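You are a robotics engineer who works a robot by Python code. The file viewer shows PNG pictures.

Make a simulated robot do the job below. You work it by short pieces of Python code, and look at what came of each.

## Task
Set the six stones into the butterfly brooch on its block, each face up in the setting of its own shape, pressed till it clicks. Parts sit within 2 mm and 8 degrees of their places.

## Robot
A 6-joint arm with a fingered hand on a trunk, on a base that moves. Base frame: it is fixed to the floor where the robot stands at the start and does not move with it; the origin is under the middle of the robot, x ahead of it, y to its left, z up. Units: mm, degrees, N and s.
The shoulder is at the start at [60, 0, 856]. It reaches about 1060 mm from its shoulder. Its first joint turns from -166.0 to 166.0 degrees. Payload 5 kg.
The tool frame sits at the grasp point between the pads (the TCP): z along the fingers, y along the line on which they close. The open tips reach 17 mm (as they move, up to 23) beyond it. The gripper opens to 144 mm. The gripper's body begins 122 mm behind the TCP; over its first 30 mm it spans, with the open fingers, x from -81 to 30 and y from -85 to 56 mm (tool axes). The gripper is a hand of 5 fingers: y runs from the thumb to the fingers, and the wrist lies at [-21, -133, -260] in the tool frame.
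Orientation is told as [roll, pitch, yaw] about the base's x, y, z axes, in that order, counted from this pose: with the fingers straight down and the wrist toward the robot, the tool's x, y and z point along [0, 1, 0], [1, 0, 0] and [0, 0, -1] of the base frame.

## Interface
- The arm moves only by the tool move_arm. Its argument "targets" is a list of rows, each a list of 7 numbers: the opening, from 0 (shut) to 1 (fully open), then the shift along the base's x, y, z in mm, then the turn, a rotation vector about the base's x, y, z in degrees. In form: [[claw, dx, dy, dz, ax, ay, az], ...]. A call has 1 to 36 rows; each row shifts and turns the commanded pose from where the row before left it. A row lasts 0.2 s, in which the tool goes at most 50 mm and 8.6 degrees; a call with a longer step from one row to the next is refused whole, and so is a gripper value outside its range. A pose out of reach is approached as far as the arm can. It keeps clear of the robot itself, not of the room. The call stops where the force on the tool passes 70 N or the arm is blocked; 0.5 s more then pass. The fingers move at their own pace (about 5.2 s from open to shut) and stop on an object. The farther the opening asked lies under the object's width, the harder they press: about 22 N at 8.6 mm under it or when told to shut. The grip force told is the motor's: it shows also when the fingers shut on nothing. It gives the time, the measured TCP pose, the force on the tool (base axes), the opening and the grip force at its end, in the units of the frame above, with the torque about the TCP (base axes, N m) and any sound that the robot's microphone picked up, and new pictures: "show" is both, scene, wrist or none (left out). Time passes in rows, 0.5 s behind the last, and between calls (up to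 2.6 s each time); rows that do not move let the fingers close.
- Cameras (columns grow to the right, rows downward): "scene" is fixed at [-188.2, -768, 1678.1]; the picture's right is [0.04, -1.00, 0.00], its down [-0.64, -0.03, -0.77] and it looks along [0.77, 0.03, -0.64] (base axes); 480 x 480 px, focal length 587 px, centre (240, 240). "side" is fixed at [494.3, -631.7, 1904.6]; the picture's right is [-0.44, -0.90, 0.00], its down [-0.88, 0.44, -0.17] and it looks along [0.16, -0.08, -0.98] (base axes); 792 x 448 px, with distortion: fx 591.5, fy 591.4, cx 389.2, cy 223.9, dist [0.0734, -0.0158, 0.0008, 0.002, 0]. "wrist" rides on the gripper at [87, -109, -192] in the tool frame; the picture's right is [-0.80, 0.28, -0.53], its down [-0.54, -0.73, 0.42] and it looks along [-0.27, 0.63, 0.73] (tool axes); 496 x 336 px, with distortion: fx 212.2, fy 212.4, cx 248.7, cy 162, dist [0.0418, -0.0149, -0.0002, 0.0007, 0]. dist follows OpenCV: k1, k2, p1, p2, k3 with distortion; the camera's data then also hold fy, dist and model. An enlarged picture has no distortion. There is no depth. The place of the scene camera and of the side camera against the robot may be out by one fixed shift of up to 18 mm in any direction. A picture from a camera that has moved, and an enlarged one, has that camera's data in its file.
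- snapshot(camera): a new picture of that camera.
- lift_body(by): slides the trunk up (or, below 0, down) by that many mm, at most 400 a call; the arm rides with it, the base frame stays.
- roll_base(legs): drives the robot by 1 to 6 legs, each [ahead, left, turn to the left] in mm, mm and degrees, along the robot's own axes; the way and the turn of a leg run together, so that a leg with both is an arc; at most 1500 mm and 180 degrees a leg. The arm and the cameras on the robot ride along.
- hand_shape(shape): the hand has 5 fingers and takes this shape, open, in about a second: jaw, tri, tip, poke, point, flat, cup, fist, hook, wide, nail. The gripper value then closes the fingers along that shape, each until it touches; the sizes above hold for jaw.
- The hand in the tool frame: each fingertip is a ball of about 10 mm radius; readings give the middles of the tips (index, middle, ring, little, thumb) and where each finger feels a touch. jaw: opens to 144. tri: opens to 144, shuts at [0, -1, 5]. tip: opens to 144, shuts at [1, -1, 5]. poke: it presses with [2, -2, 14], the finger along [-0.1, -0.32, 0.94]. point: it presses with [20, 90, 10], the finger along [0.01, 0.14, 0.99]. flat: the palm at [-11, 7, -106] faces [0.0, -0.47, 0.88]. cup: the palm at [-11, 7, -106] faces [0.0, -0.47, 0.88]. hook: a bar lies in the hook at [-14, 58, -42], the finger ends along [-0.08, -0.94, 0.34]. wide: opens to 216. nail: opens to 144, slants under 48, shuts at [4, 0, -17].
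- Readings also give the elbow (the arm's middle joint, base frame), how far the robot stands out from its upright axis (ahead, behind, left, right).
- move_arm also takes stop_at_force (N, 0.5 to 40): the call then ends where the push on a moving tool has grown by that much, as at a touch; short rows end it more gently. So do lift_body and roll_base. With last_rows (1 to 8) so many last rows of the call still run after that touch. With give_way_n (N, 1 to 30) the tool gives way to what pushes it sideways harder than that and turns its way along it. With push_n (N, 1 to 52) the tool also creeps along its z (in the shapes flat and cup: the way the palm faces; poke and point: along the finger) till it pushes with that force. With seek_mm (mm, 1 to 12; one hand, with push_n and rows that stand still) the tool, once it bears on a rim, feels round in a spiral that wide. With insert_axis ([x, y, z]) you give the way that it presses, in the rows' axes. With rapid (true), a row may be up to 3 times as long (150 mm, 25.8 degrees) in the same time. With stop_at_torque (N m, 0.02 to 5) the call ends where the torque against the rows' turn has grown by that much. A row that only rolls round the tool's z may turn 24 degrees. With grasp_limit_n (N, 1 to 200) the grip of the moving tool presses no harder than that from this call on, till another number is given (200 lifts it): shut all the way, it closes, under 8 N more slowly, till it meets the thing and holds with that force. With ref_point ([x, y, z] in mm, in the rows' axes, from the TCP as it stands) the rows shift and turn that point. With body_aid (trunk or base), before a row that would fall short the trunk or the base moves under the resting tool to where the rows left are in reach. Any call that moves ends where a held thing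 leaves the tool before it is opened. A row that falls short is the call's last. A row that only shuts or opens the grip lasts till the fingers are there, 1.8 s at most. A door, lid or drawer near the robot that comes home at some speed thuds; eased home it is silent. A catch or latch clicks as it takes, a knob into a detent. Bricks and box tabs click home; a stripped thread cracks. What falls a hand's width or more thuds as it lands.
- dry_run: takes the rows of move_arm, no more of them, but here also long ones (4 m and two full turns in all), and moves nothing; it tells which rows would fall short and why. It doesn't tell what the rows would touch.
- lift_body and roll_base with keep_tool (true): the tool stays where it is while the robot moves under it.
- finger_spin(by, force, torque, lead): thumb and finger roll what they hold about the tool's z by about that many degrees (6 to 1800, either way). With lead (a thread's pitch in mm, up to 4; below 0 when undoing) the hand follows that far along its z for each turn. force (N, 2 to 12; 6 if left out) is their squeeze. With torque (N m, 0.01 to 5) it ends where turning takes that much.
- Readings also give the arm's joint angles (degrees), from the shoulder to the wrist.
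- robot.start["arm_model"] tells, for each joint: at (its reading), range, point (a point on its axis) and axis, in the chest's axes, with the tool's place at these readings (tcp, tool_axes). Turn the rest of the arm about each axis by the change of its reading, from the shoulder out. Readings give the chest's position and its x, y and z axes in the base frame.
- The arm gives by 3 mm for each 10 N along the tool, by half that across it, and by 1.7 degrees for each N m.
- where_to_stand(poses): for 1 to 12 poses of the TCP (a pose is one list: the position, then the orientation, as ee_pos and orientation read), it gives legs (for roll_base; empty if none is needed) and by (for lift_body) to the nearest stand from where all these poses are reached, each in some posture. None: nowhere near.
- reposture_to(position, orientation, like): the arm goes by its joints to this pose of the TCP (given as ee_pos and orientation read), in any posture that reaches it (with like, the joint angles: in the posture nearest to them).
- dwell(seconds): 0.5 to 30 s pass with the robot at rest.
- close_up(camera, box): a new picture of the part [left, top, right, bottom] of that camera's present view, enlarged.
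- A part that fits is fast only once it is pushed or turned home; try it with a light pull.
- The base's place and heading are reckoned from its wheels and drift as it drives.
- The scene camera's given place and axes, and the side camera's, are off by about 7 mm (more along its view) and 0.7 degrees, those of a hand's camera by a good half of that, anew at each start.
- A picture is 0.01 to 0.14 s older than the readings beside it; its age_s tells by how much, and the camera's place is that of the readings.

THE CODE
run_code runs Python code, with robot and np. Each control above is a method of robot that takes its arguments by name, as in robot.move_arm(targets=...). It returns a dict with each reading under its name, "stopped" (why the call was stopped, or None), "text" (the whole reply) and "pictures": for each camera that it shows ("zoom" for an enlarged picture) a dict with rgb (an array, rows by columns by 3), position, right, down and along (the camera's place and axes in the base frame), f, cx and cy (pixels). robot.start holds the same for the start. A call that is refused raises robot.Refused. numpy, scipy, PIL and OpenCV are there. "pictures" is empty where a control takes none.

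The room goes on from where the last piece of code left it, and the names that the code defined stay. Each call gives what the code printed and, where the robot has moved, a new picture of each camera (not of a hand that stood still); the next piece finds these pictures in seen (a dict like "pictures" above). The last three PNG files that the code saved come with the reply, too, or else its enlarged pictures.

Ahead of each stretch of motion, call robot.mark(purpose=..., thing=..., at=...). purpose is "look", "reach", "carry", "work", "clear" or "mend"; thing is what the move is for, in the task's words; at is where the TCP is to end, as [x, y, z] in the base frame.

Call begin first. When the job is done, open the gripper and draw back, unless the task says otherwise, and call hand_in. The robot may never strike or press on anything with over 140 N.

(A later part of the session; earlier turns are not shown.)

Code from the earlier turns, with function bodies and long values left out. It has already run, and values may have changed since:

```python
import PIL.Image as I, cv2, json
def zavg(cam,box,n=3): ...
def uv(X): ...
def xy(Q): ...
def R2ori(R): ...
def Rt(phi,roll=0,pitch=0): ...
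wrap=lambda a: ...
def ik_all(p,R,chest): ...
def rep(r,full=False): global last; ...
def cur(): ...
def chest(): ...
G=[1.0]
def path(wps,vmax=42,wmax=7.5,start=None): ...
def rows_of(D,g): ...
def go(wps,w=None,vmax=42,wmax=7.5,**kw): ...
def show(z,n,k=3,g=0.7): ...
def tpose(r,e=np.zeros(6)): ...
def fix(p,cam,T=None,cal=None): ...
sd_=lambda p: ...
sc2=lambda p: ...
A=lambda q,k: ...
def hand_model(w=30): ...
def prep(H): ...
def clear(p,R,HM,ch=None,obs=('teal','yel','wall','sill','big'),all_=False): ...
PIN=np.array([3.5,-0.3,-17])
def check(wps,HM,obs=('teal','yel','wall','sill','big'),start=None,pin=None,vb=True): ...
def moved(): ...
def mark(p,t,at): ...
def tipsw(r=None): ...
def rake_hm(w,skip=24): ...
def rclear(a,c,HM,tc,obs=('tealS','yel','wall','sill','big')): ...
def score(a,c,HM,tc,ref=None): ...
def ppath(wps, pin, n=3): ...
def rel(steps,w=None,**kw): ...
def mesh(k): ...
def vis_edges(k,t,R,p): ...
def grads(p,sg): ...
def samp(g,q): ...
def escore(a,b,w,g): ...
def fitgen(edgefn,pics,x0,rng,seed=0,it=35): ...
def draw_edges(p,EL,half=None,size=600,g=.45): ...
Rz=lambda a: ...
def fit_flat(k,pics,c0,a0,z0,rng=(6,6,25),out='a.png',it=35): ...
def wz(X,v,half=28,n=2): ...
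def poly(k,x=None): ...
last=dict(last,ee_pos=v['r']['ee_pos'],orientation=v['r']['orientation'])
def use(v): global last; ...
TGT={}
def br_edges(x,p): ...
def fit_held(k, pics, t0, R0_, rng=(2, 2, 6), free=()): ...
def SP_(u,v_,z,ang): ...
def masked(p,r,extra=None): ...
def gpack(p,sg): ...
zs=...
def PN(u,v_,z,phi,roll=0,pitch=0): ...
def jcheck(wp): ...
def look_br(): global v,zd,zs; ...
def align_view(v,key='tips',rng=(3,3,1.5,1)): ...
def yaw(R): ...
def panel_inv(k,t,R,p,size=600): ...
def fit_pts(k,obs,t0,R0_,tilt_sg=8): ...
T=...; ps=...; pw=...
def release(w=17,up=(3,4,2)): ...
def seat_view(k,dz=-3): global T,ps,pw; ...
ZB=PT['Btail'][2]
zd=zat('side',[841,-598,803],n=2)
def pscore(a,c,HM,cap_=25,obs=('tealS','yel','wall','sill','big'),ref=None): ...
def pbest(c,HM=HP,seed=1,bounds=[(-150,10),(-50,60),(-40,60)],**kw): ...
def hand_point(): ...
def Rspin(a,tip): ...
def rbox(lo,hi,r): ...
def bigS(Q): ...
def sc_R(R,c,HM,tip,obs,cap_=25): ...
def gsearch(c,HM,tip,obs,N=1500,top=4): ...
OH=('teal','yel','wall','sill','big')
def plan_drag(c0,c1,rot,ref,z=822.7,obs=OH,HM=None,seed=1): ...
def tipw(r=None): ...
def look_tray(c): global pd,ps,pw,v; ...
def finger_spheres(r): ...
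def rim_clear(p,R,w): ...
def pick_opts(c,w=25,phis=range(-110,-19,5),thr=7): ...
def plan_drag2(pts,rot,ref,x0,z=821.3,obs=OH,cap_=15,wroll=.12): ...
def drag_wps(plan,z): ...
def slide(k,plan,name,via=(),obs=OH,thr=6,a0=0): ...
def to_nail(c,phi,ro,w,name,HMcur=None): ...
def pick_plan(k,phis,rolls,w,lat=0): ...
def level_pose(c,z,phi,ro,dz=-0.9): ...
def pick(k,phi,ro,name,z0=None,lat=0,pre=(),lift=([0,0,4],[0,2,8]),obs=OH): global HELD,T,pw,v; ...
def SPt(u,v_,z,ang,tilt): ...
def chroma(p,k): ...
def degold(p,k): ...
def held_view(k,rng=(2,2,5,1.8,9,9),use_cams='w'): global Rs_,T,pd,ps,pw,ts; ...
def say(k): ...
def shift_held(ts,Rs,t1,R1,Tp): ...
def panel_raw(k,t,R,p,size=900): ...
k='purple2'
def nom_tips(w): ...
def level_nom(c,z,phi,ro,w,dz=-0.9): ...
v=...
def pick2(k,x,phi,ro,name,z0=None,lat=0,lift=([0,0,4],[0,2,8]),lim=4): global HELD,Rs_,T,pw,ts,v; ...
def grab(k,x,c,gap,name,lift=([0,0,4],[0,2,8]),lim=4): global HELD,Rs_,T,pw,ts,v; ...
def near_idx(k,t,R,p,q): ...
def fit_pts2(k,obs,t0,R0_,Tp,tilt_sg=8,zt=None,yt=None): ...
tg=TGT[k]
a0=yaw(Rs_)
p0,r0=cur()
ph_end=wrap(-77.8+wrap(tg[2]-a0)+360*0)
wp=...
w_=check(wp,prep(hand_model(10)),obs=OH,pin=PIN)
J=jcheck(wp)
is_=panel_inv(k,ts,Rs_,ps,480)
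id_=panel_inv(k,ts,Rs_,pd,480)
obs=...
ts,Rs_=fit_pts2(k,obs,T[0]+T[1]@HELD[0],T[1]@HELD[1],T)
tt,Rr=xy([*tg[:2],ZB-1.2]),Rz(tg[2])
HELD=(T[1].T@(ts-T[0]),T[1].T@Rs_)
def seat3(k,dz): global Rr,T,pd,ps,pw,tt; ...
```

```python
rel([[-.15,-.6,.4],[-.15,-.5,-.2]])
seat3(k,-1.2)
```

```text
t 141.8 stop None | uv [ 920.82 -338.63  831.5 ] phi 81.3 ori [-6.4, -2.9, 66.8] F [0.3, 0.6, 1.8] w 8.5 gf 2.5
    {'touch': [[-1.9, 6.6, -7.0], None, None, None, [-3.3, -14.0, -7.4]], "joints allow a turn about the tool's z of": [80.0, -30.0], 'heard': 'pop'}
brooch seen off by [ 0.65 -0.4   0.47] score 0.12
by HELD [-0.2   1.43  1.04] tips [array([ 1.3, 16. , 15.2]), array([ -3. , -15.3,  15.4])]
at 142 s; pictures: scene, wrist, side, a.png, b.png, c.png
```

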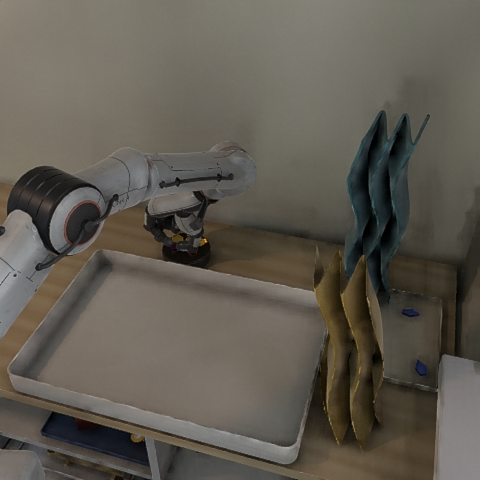

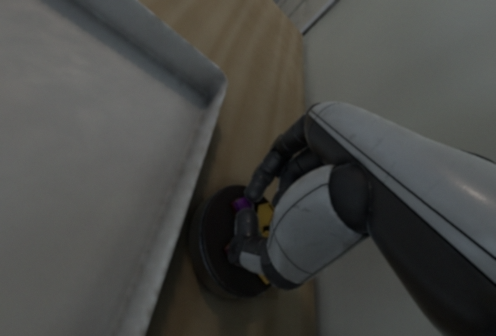

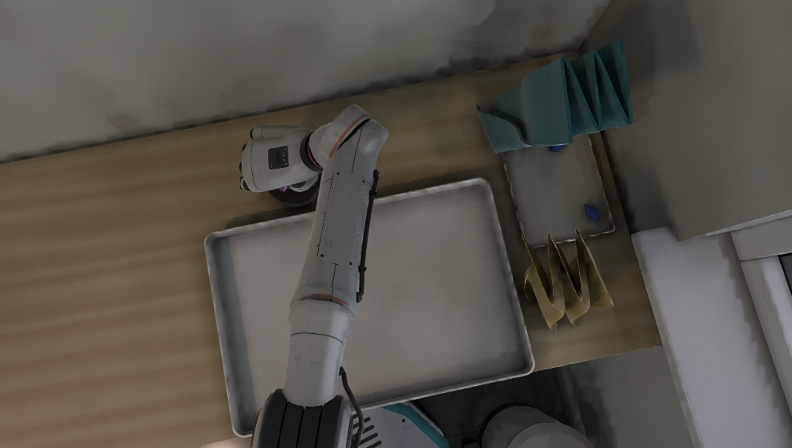

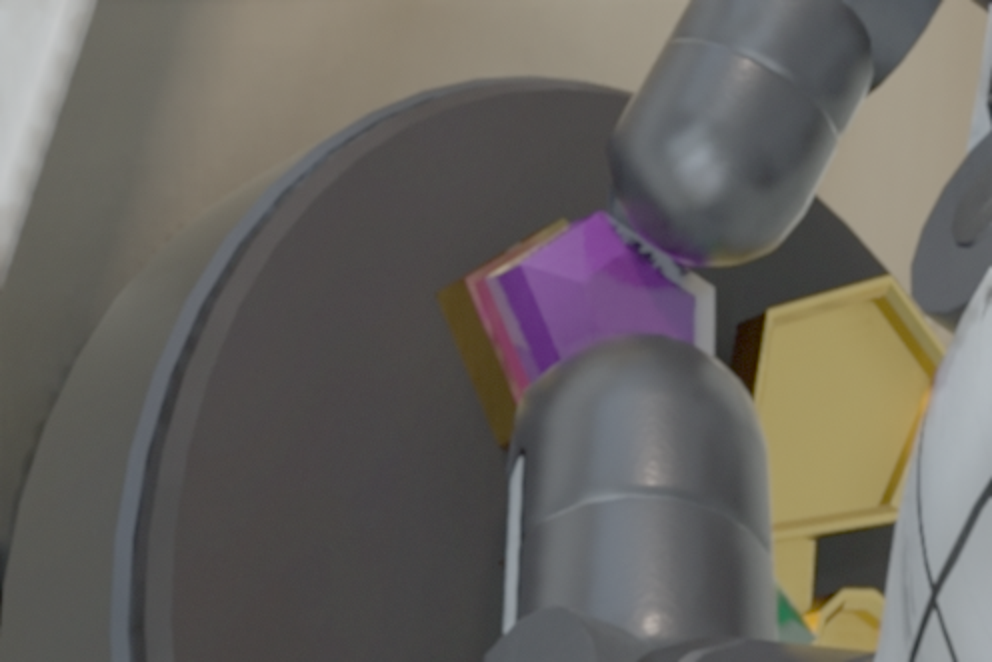

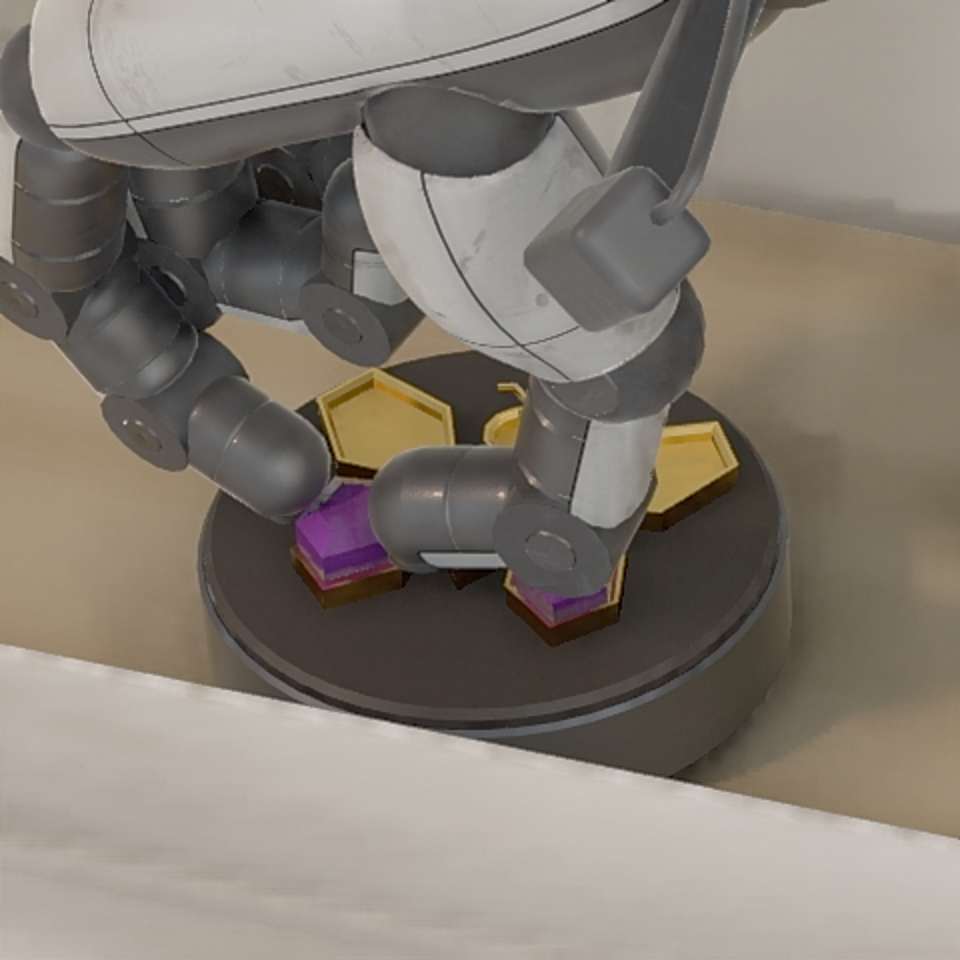

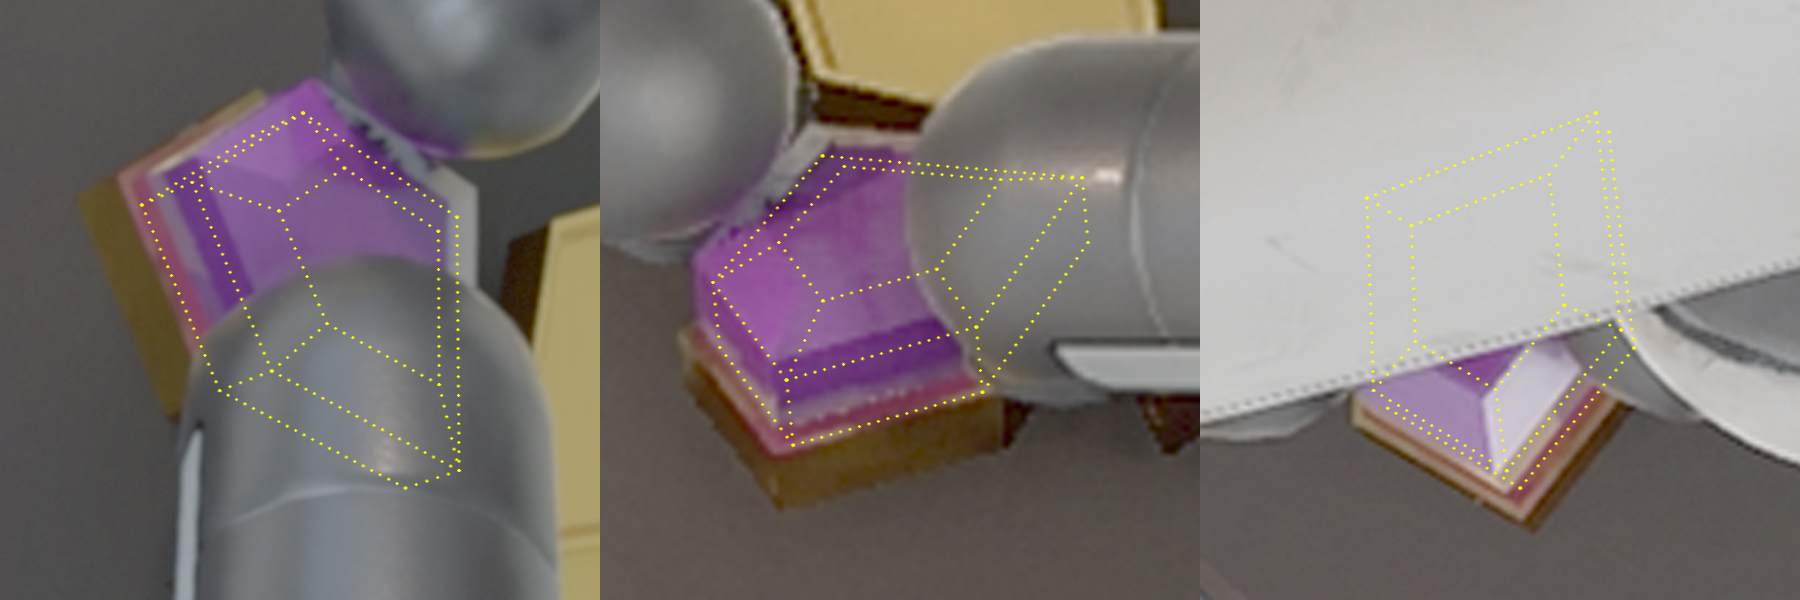

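```python
z=zavg('wrist',[215,195,295,260],3);show(z,'a.png',2,.5)
print(last['text'][:600])
```

```text
clock: 141.8
ee_pos: [806.7, -558.4, 831.5]
orientation: [-6.4, -2.9, 66.8]
wrist_force: [0.3, 0.6, 1.8]
moment: [-0.03, -0.02, 0.0]
gripper_width: 8.5
gripper_force: 2.5
shape: nail
fingertips: [[3.7, 13.8, -15.2], [-12.1, -3.4, -75.6], [-35.7, -7.9, -87.4], [-51.6, -10.0, -94.7], [2.8, -17.8, -16.9]]
touch: [[-1.9, 6.6, -7.0], -, -, -, [-3.3, -14.0, -7.4]]
joint angles: [32.7, 55.6, 0.0, 59.3, 18.0, 85.8, -142.7]
elbow: [410.3, -479.4, 1225.2]
joints allow a turn about the tool's z of: [80.0, -30.0]
trunk travel left (down, up): [-465.0, 125.0]
robot x, y, heading: [91.0, -317.5, -0.0]
stand
at 142 s; pictures: a.png
```

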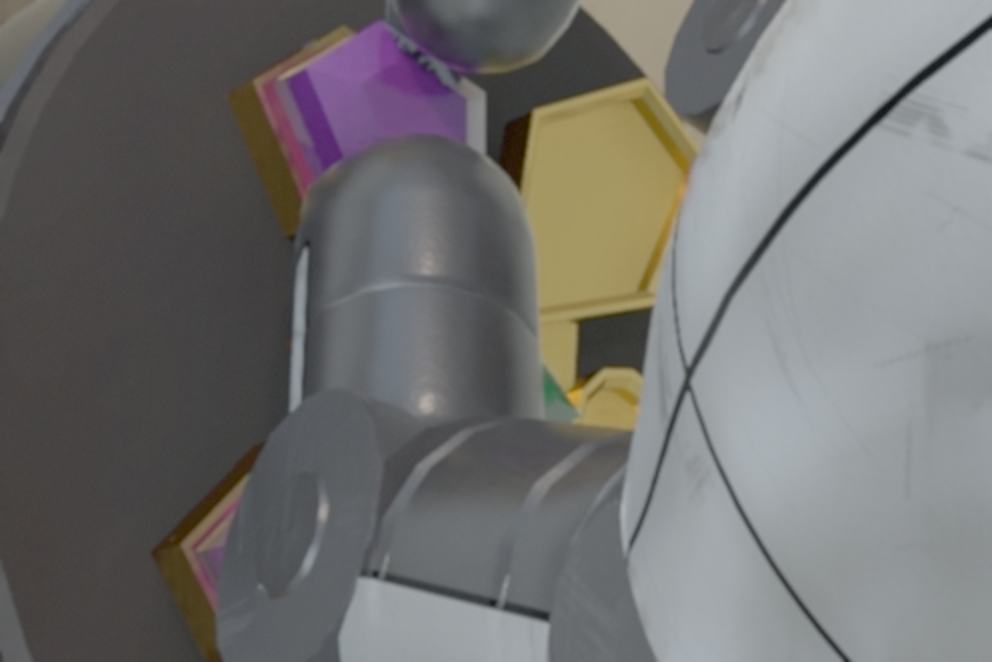

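```python
rel([[0,-.3,.9],[0,-.5,.5]])
seat3(k,-1.2)
```

```text
t 142.8 stop None | uv [ 918.72 -339.69  832.8 ] phi 81.3 ori [-6.4, -2.9, 66.8] F [-1.2, -0.3, 0.8] w 8.0 gf 3.2
    {'touch': [[-1.7, 7.4, -7.3], None, None, None, [-1.5, -10.5, -6.5]], "joints allow a turn about the tool's z of": [80.0, -30.0]}
brooch seen off by [-0.8   1.2  -0.45] score 0.14
by HELD [-0.88 -1.18  2.34] tips [array([ 0.4, 13.4, 16.5]), array([ -3.5, -18. ,  16.7])]
at 143 s; pictures: scene, wrist, side, a.png, b.png, c.png
```

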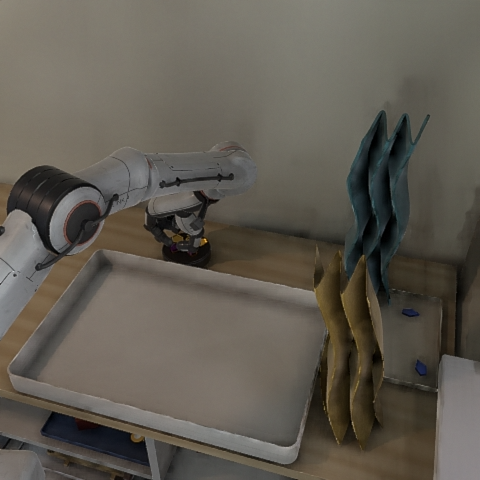

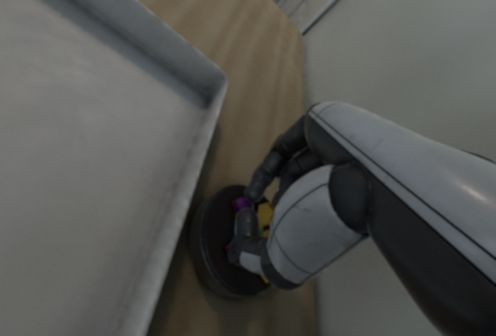

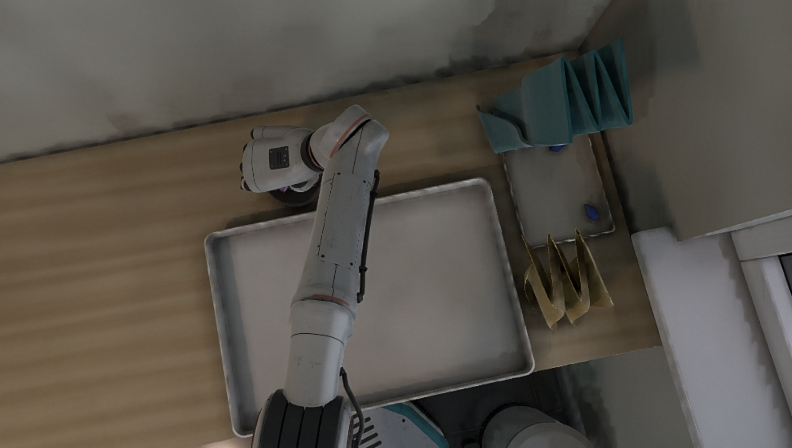

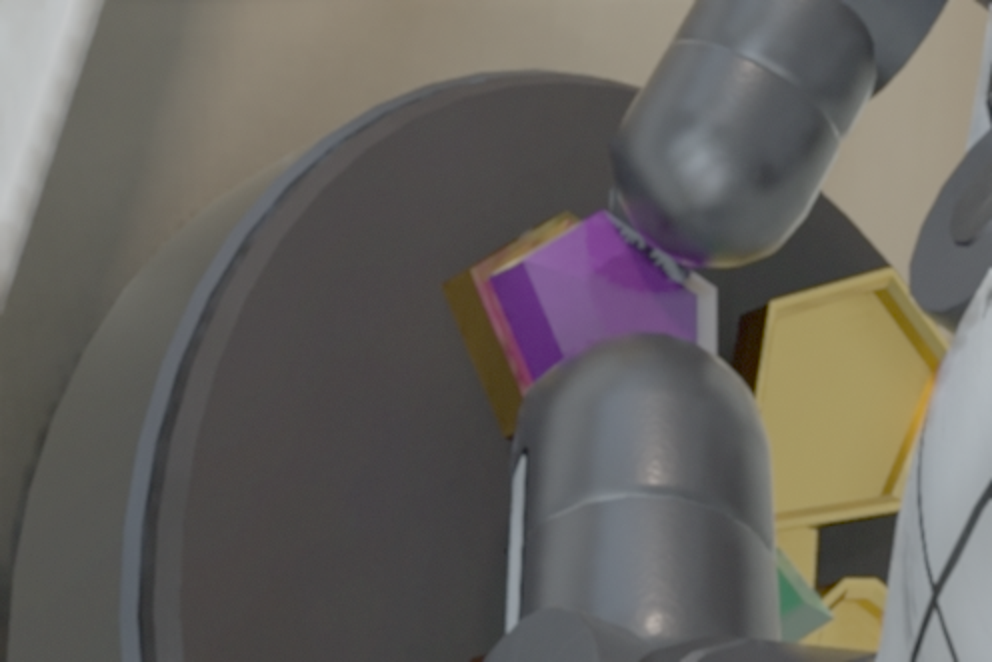

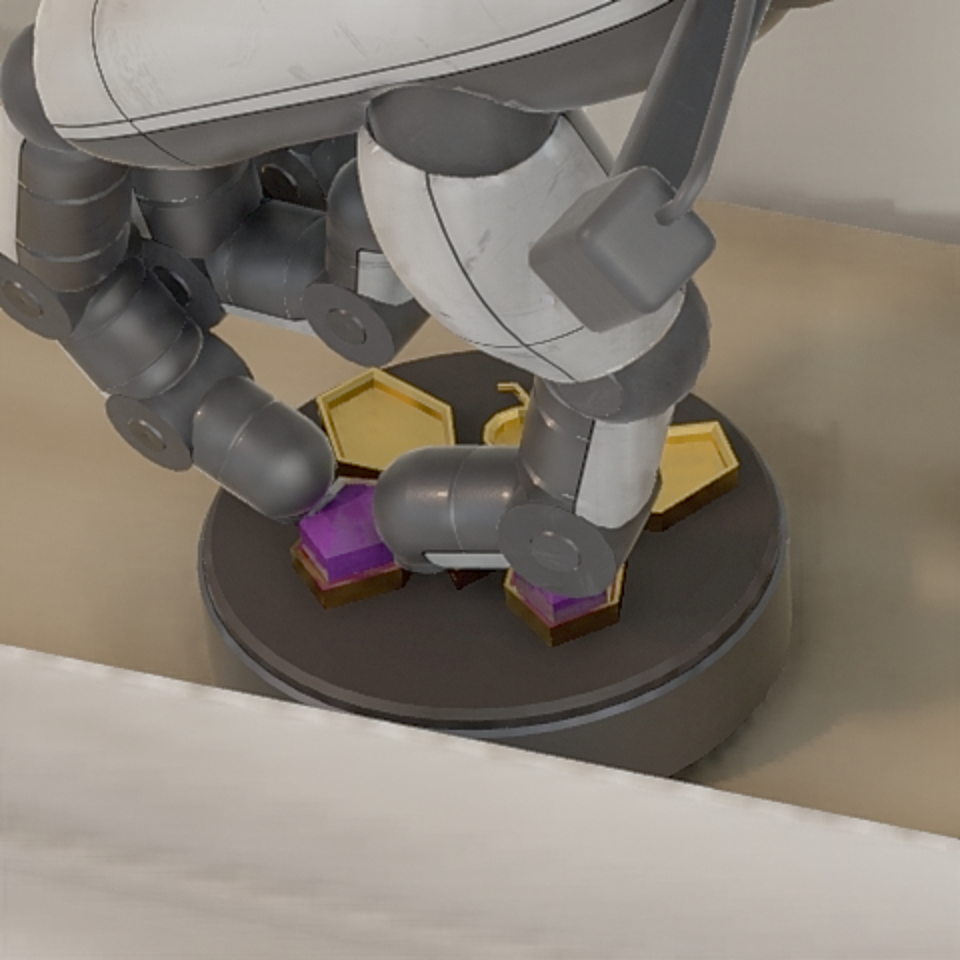

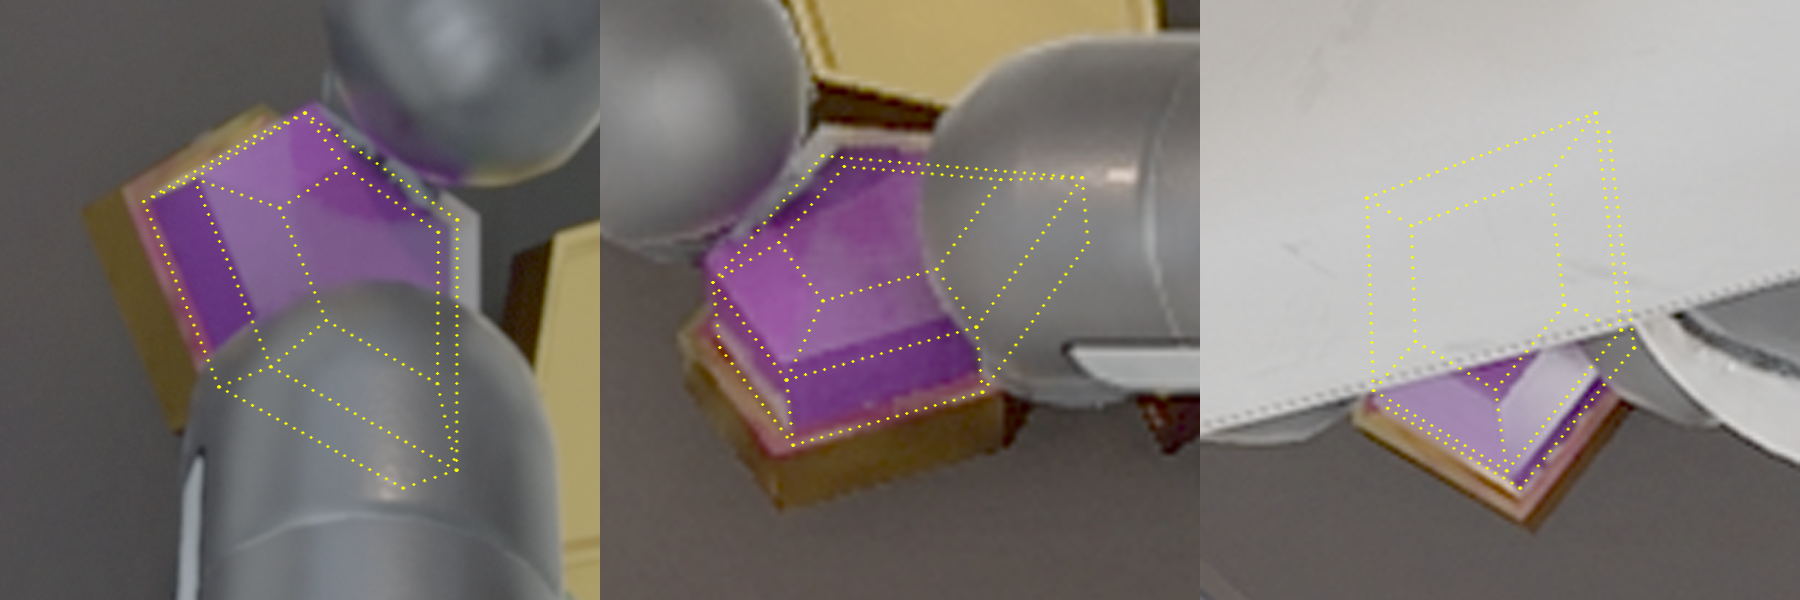

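```python
rel([[.45,.15,0],[.45,.15,0]])
seat3(k,0.8)
```

```text
t 143.3 stop None | uv [ 920.39 -339.36  832.4 ] phi 81.5 ori [-6.2, -3.1, 67.0] F [-0.5, -0.3, 0.5] w 8.0 gf 3.2
    {'touch': [[-2.1, 6.8, -6.7], None, None, None, [-2.9, -12.7, -7.4]], "joints allow a turn about the tool's z of": [80.0, -30.0]}
brooch seen off by [0.37 0.46 0.15] score 0.14
by HELD [ 0.34 -0.76  2.07] tips [array([ 1.7, 13.8, 16.3]), array([ -2.4, -17.6,  16.4])]
at 143 s; pictures: scene, wrist, side, a.png, b.png, c.png
```

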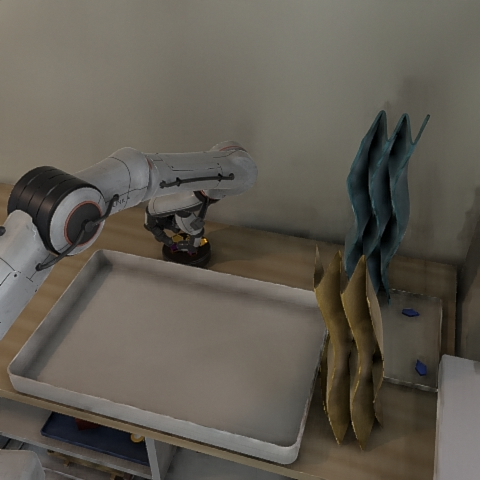

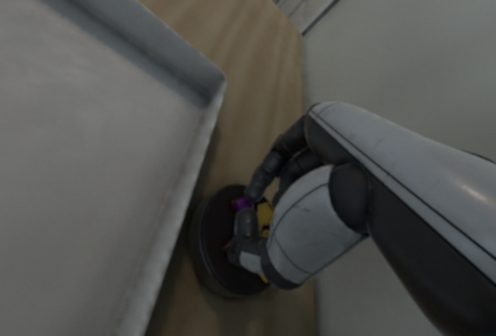

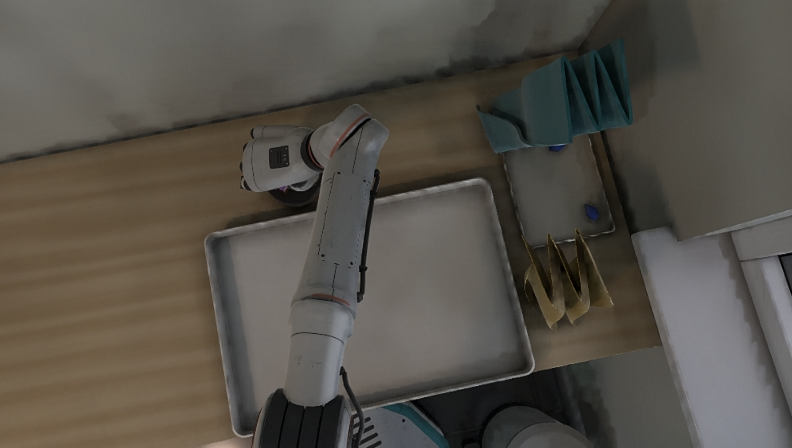

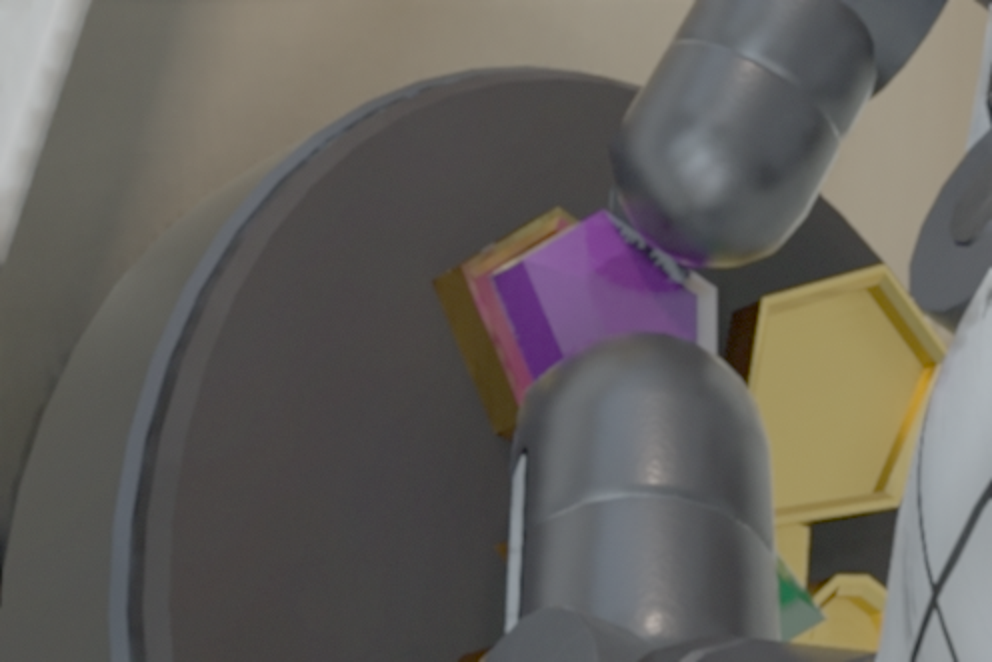

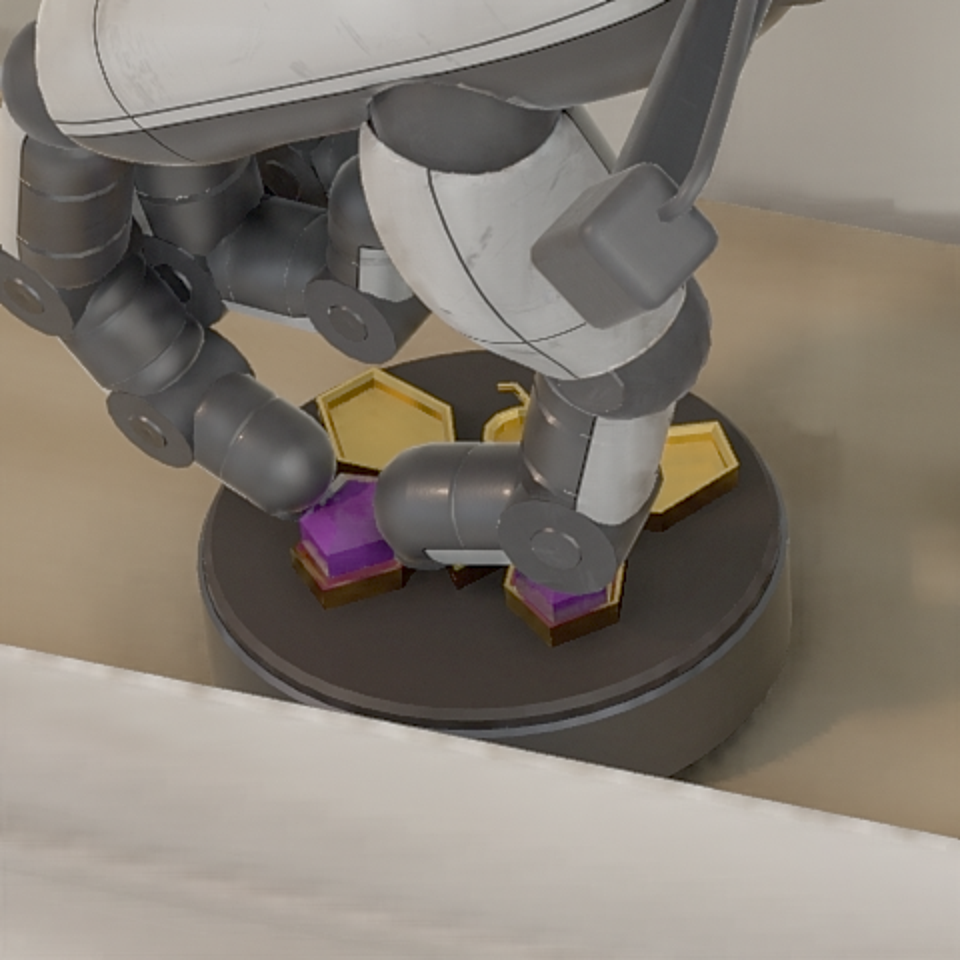

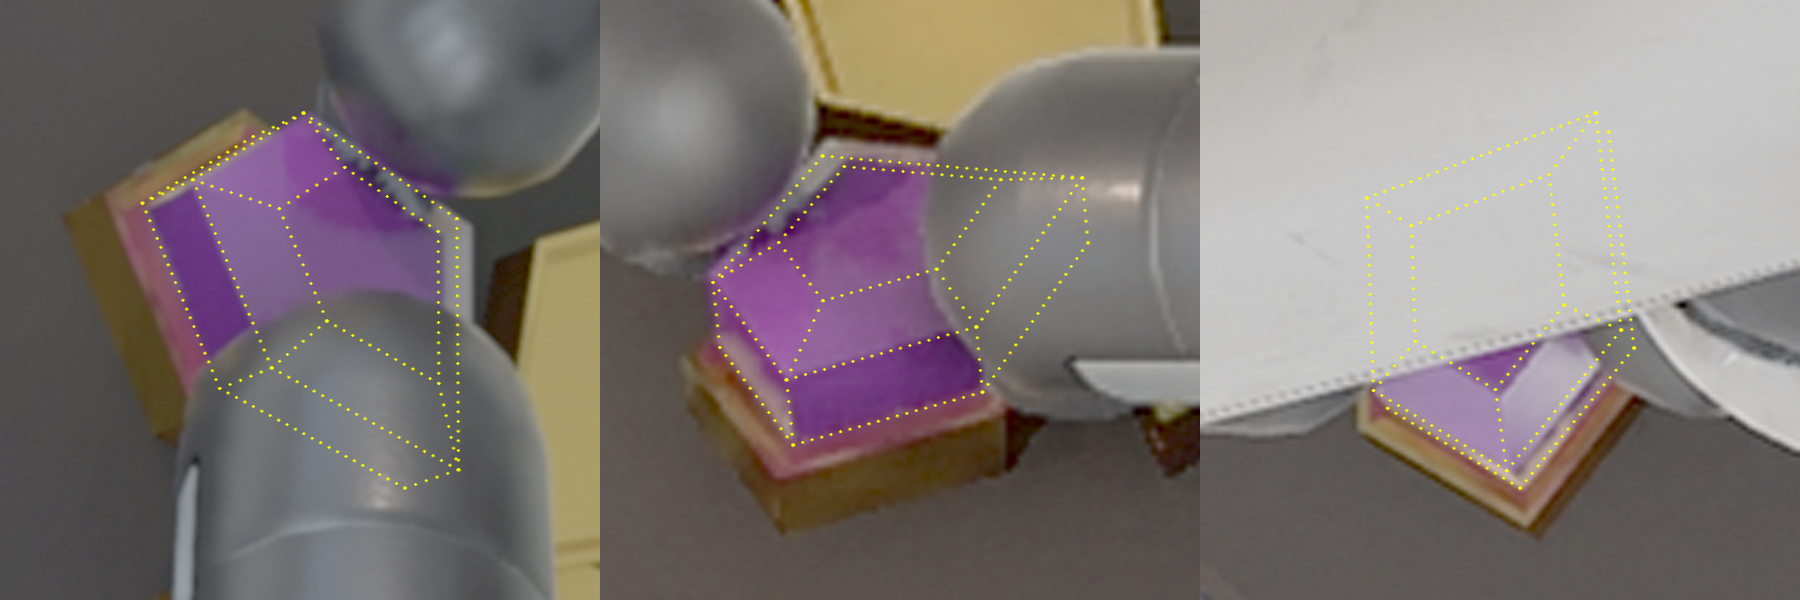

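```python
mark('clear','purple stone',cur()[0]+[0,0,7])
release(w=12.5,up=(3,3,1))
seat3(k,-1.2)
```

```text
t 145.0 stop None | uv [ 919.76 -340.14  838.7 ] phi 81.4 ori [-6.4, -3.0, 66.9] F [0.4, 0.0, -0.3] w 14.3 gf 0.0
    {"joints allow a turn about the tool's z of": [80.0, -30.0]}
[[3.2, 17.4, -15.7], [-11.8, -5.3, -67.8], [-35.2, -7.4, -81.6], [-52.2, -12.3, -89.0], [3.6, -18.6, -18.1]]
brooch seen off by [-1.27 -0.06 -0.46] score 0.17
by HELD [ 0.81 -0.58  8.3 ] tips [array([ 3. , 17.5, 23.3]), array([ -2.8, -18.1,  23.7])]
at 145 s; pictures: scene, wrist, side, a.png, b.png, c.png
```

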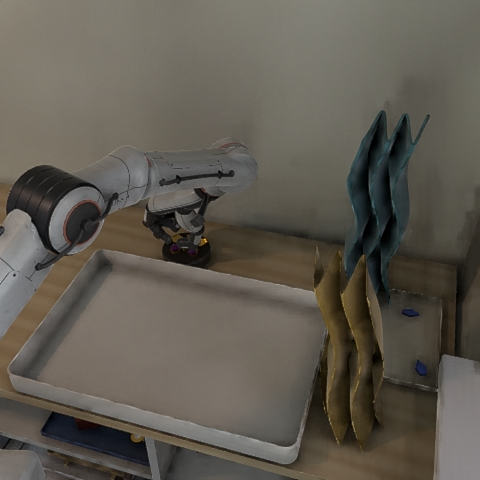

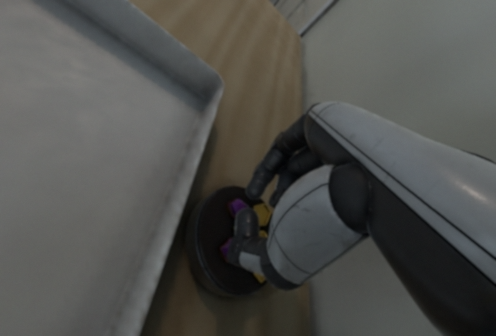

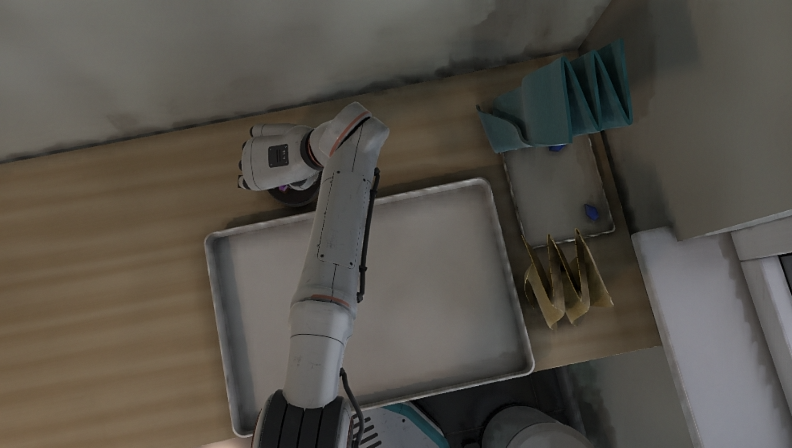

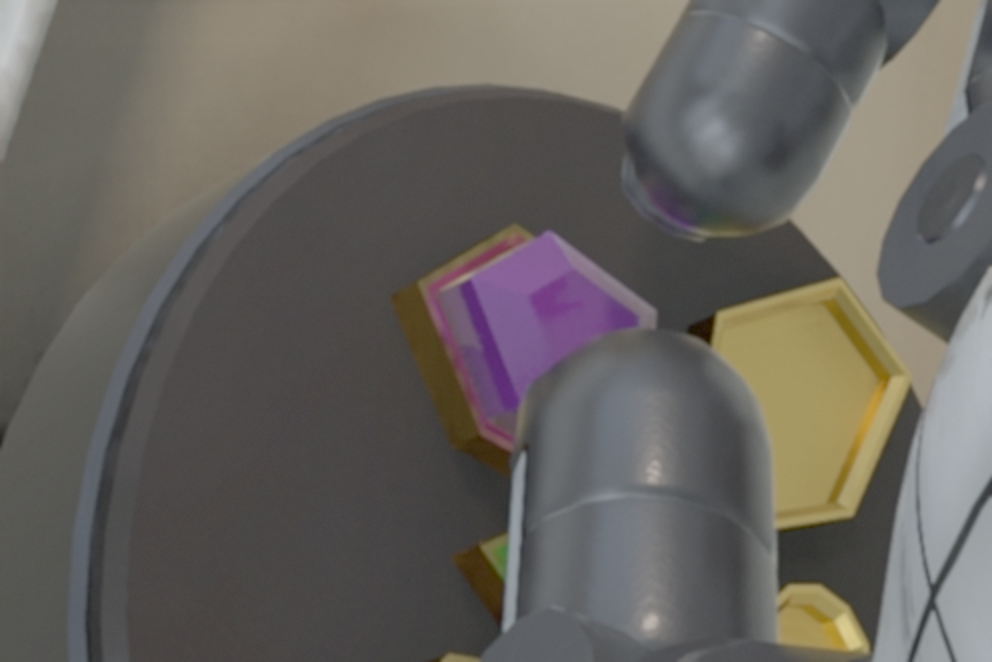

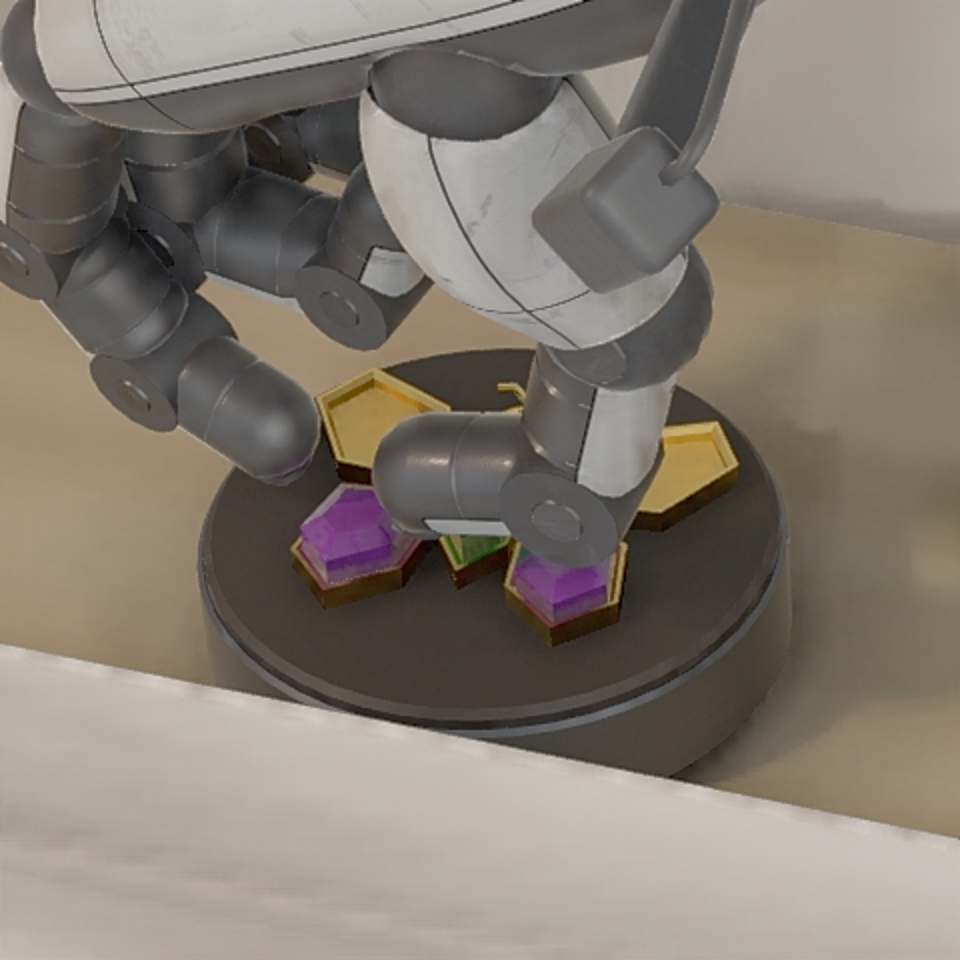

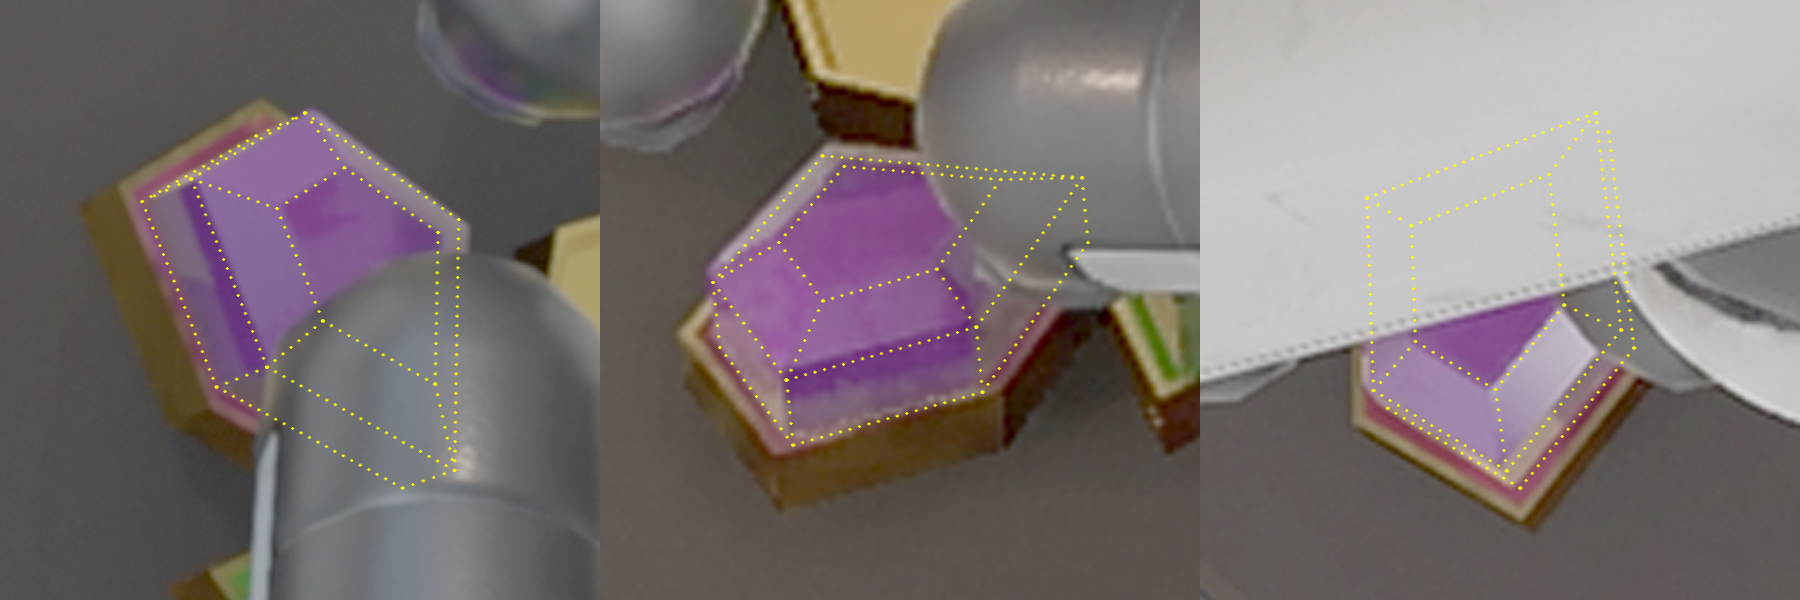

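```python
IS=np.array([5.3,6.3,-16.0])
def press_pose(k,phi,z,ro=-1,pi=8,back=5):
    R=Rt(phi,ro,pi);y=np.array([np.cos(np.radians(phi)),np.sin(np.radians(phi))]);return xy([*(TGT[k][:2]+back*y),ZB+z])-R@IS,R
def to_press(k,phi,name,purpose='work',z=20.5,via=(),**kw):
    global T
    g_=press_pose(k,phi,z,**kw);mark(purpose,name,g_[0]-[0,0,z-16.4]);G[0]=0
    P,R,D=path(list(via)+[g_],5,3,start=T);rep(robot.move_arm(targets=rows_of(D,0)+[[0,0,0,0,0,0,0]]))
    print(last['fingertips'])
print(clear(*press_pose(k,81,16),prep(hand_model(0)),obs=OH),ik_all(*press_pose(k,81,16),chest())[1])
to_press(k,81,'purple stone',z=21.5)
seat3(k,-1.2)
```

```text
(51.4, 'big:thumb') [  28.84   58.05   51.39    4.02   88.89 -131.01]
t 146.7 stop None | uv [ 921.74 -345.    839.  ] phi 80.5 ori [-0.7, 8.0, 66.0] F [-0.5, 0.6, 0.0] w 0.2 gf 3.2
    {"joints allow a turn about the tool's z of": [60.0, -20.0]}
[[5.8, 6.9, -14.9], [-12.6, -4.6, -75.3], [-35.4, -9.0, -86.2], [-52.6, -9.3, -93.4], [3.6, -10.4, -17.9]]
brooch seen off by [-0.72 -0.6  -0.39] score 0.17
by HELD [ 1.77 -4.6   8.71] tips [array([ 1.8,  5.7, 20.5]), array([  1.3, -11.1,  26. ])]
at 147 s; pictures: scene, wrist, side, a.png, b.png, c.png
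```

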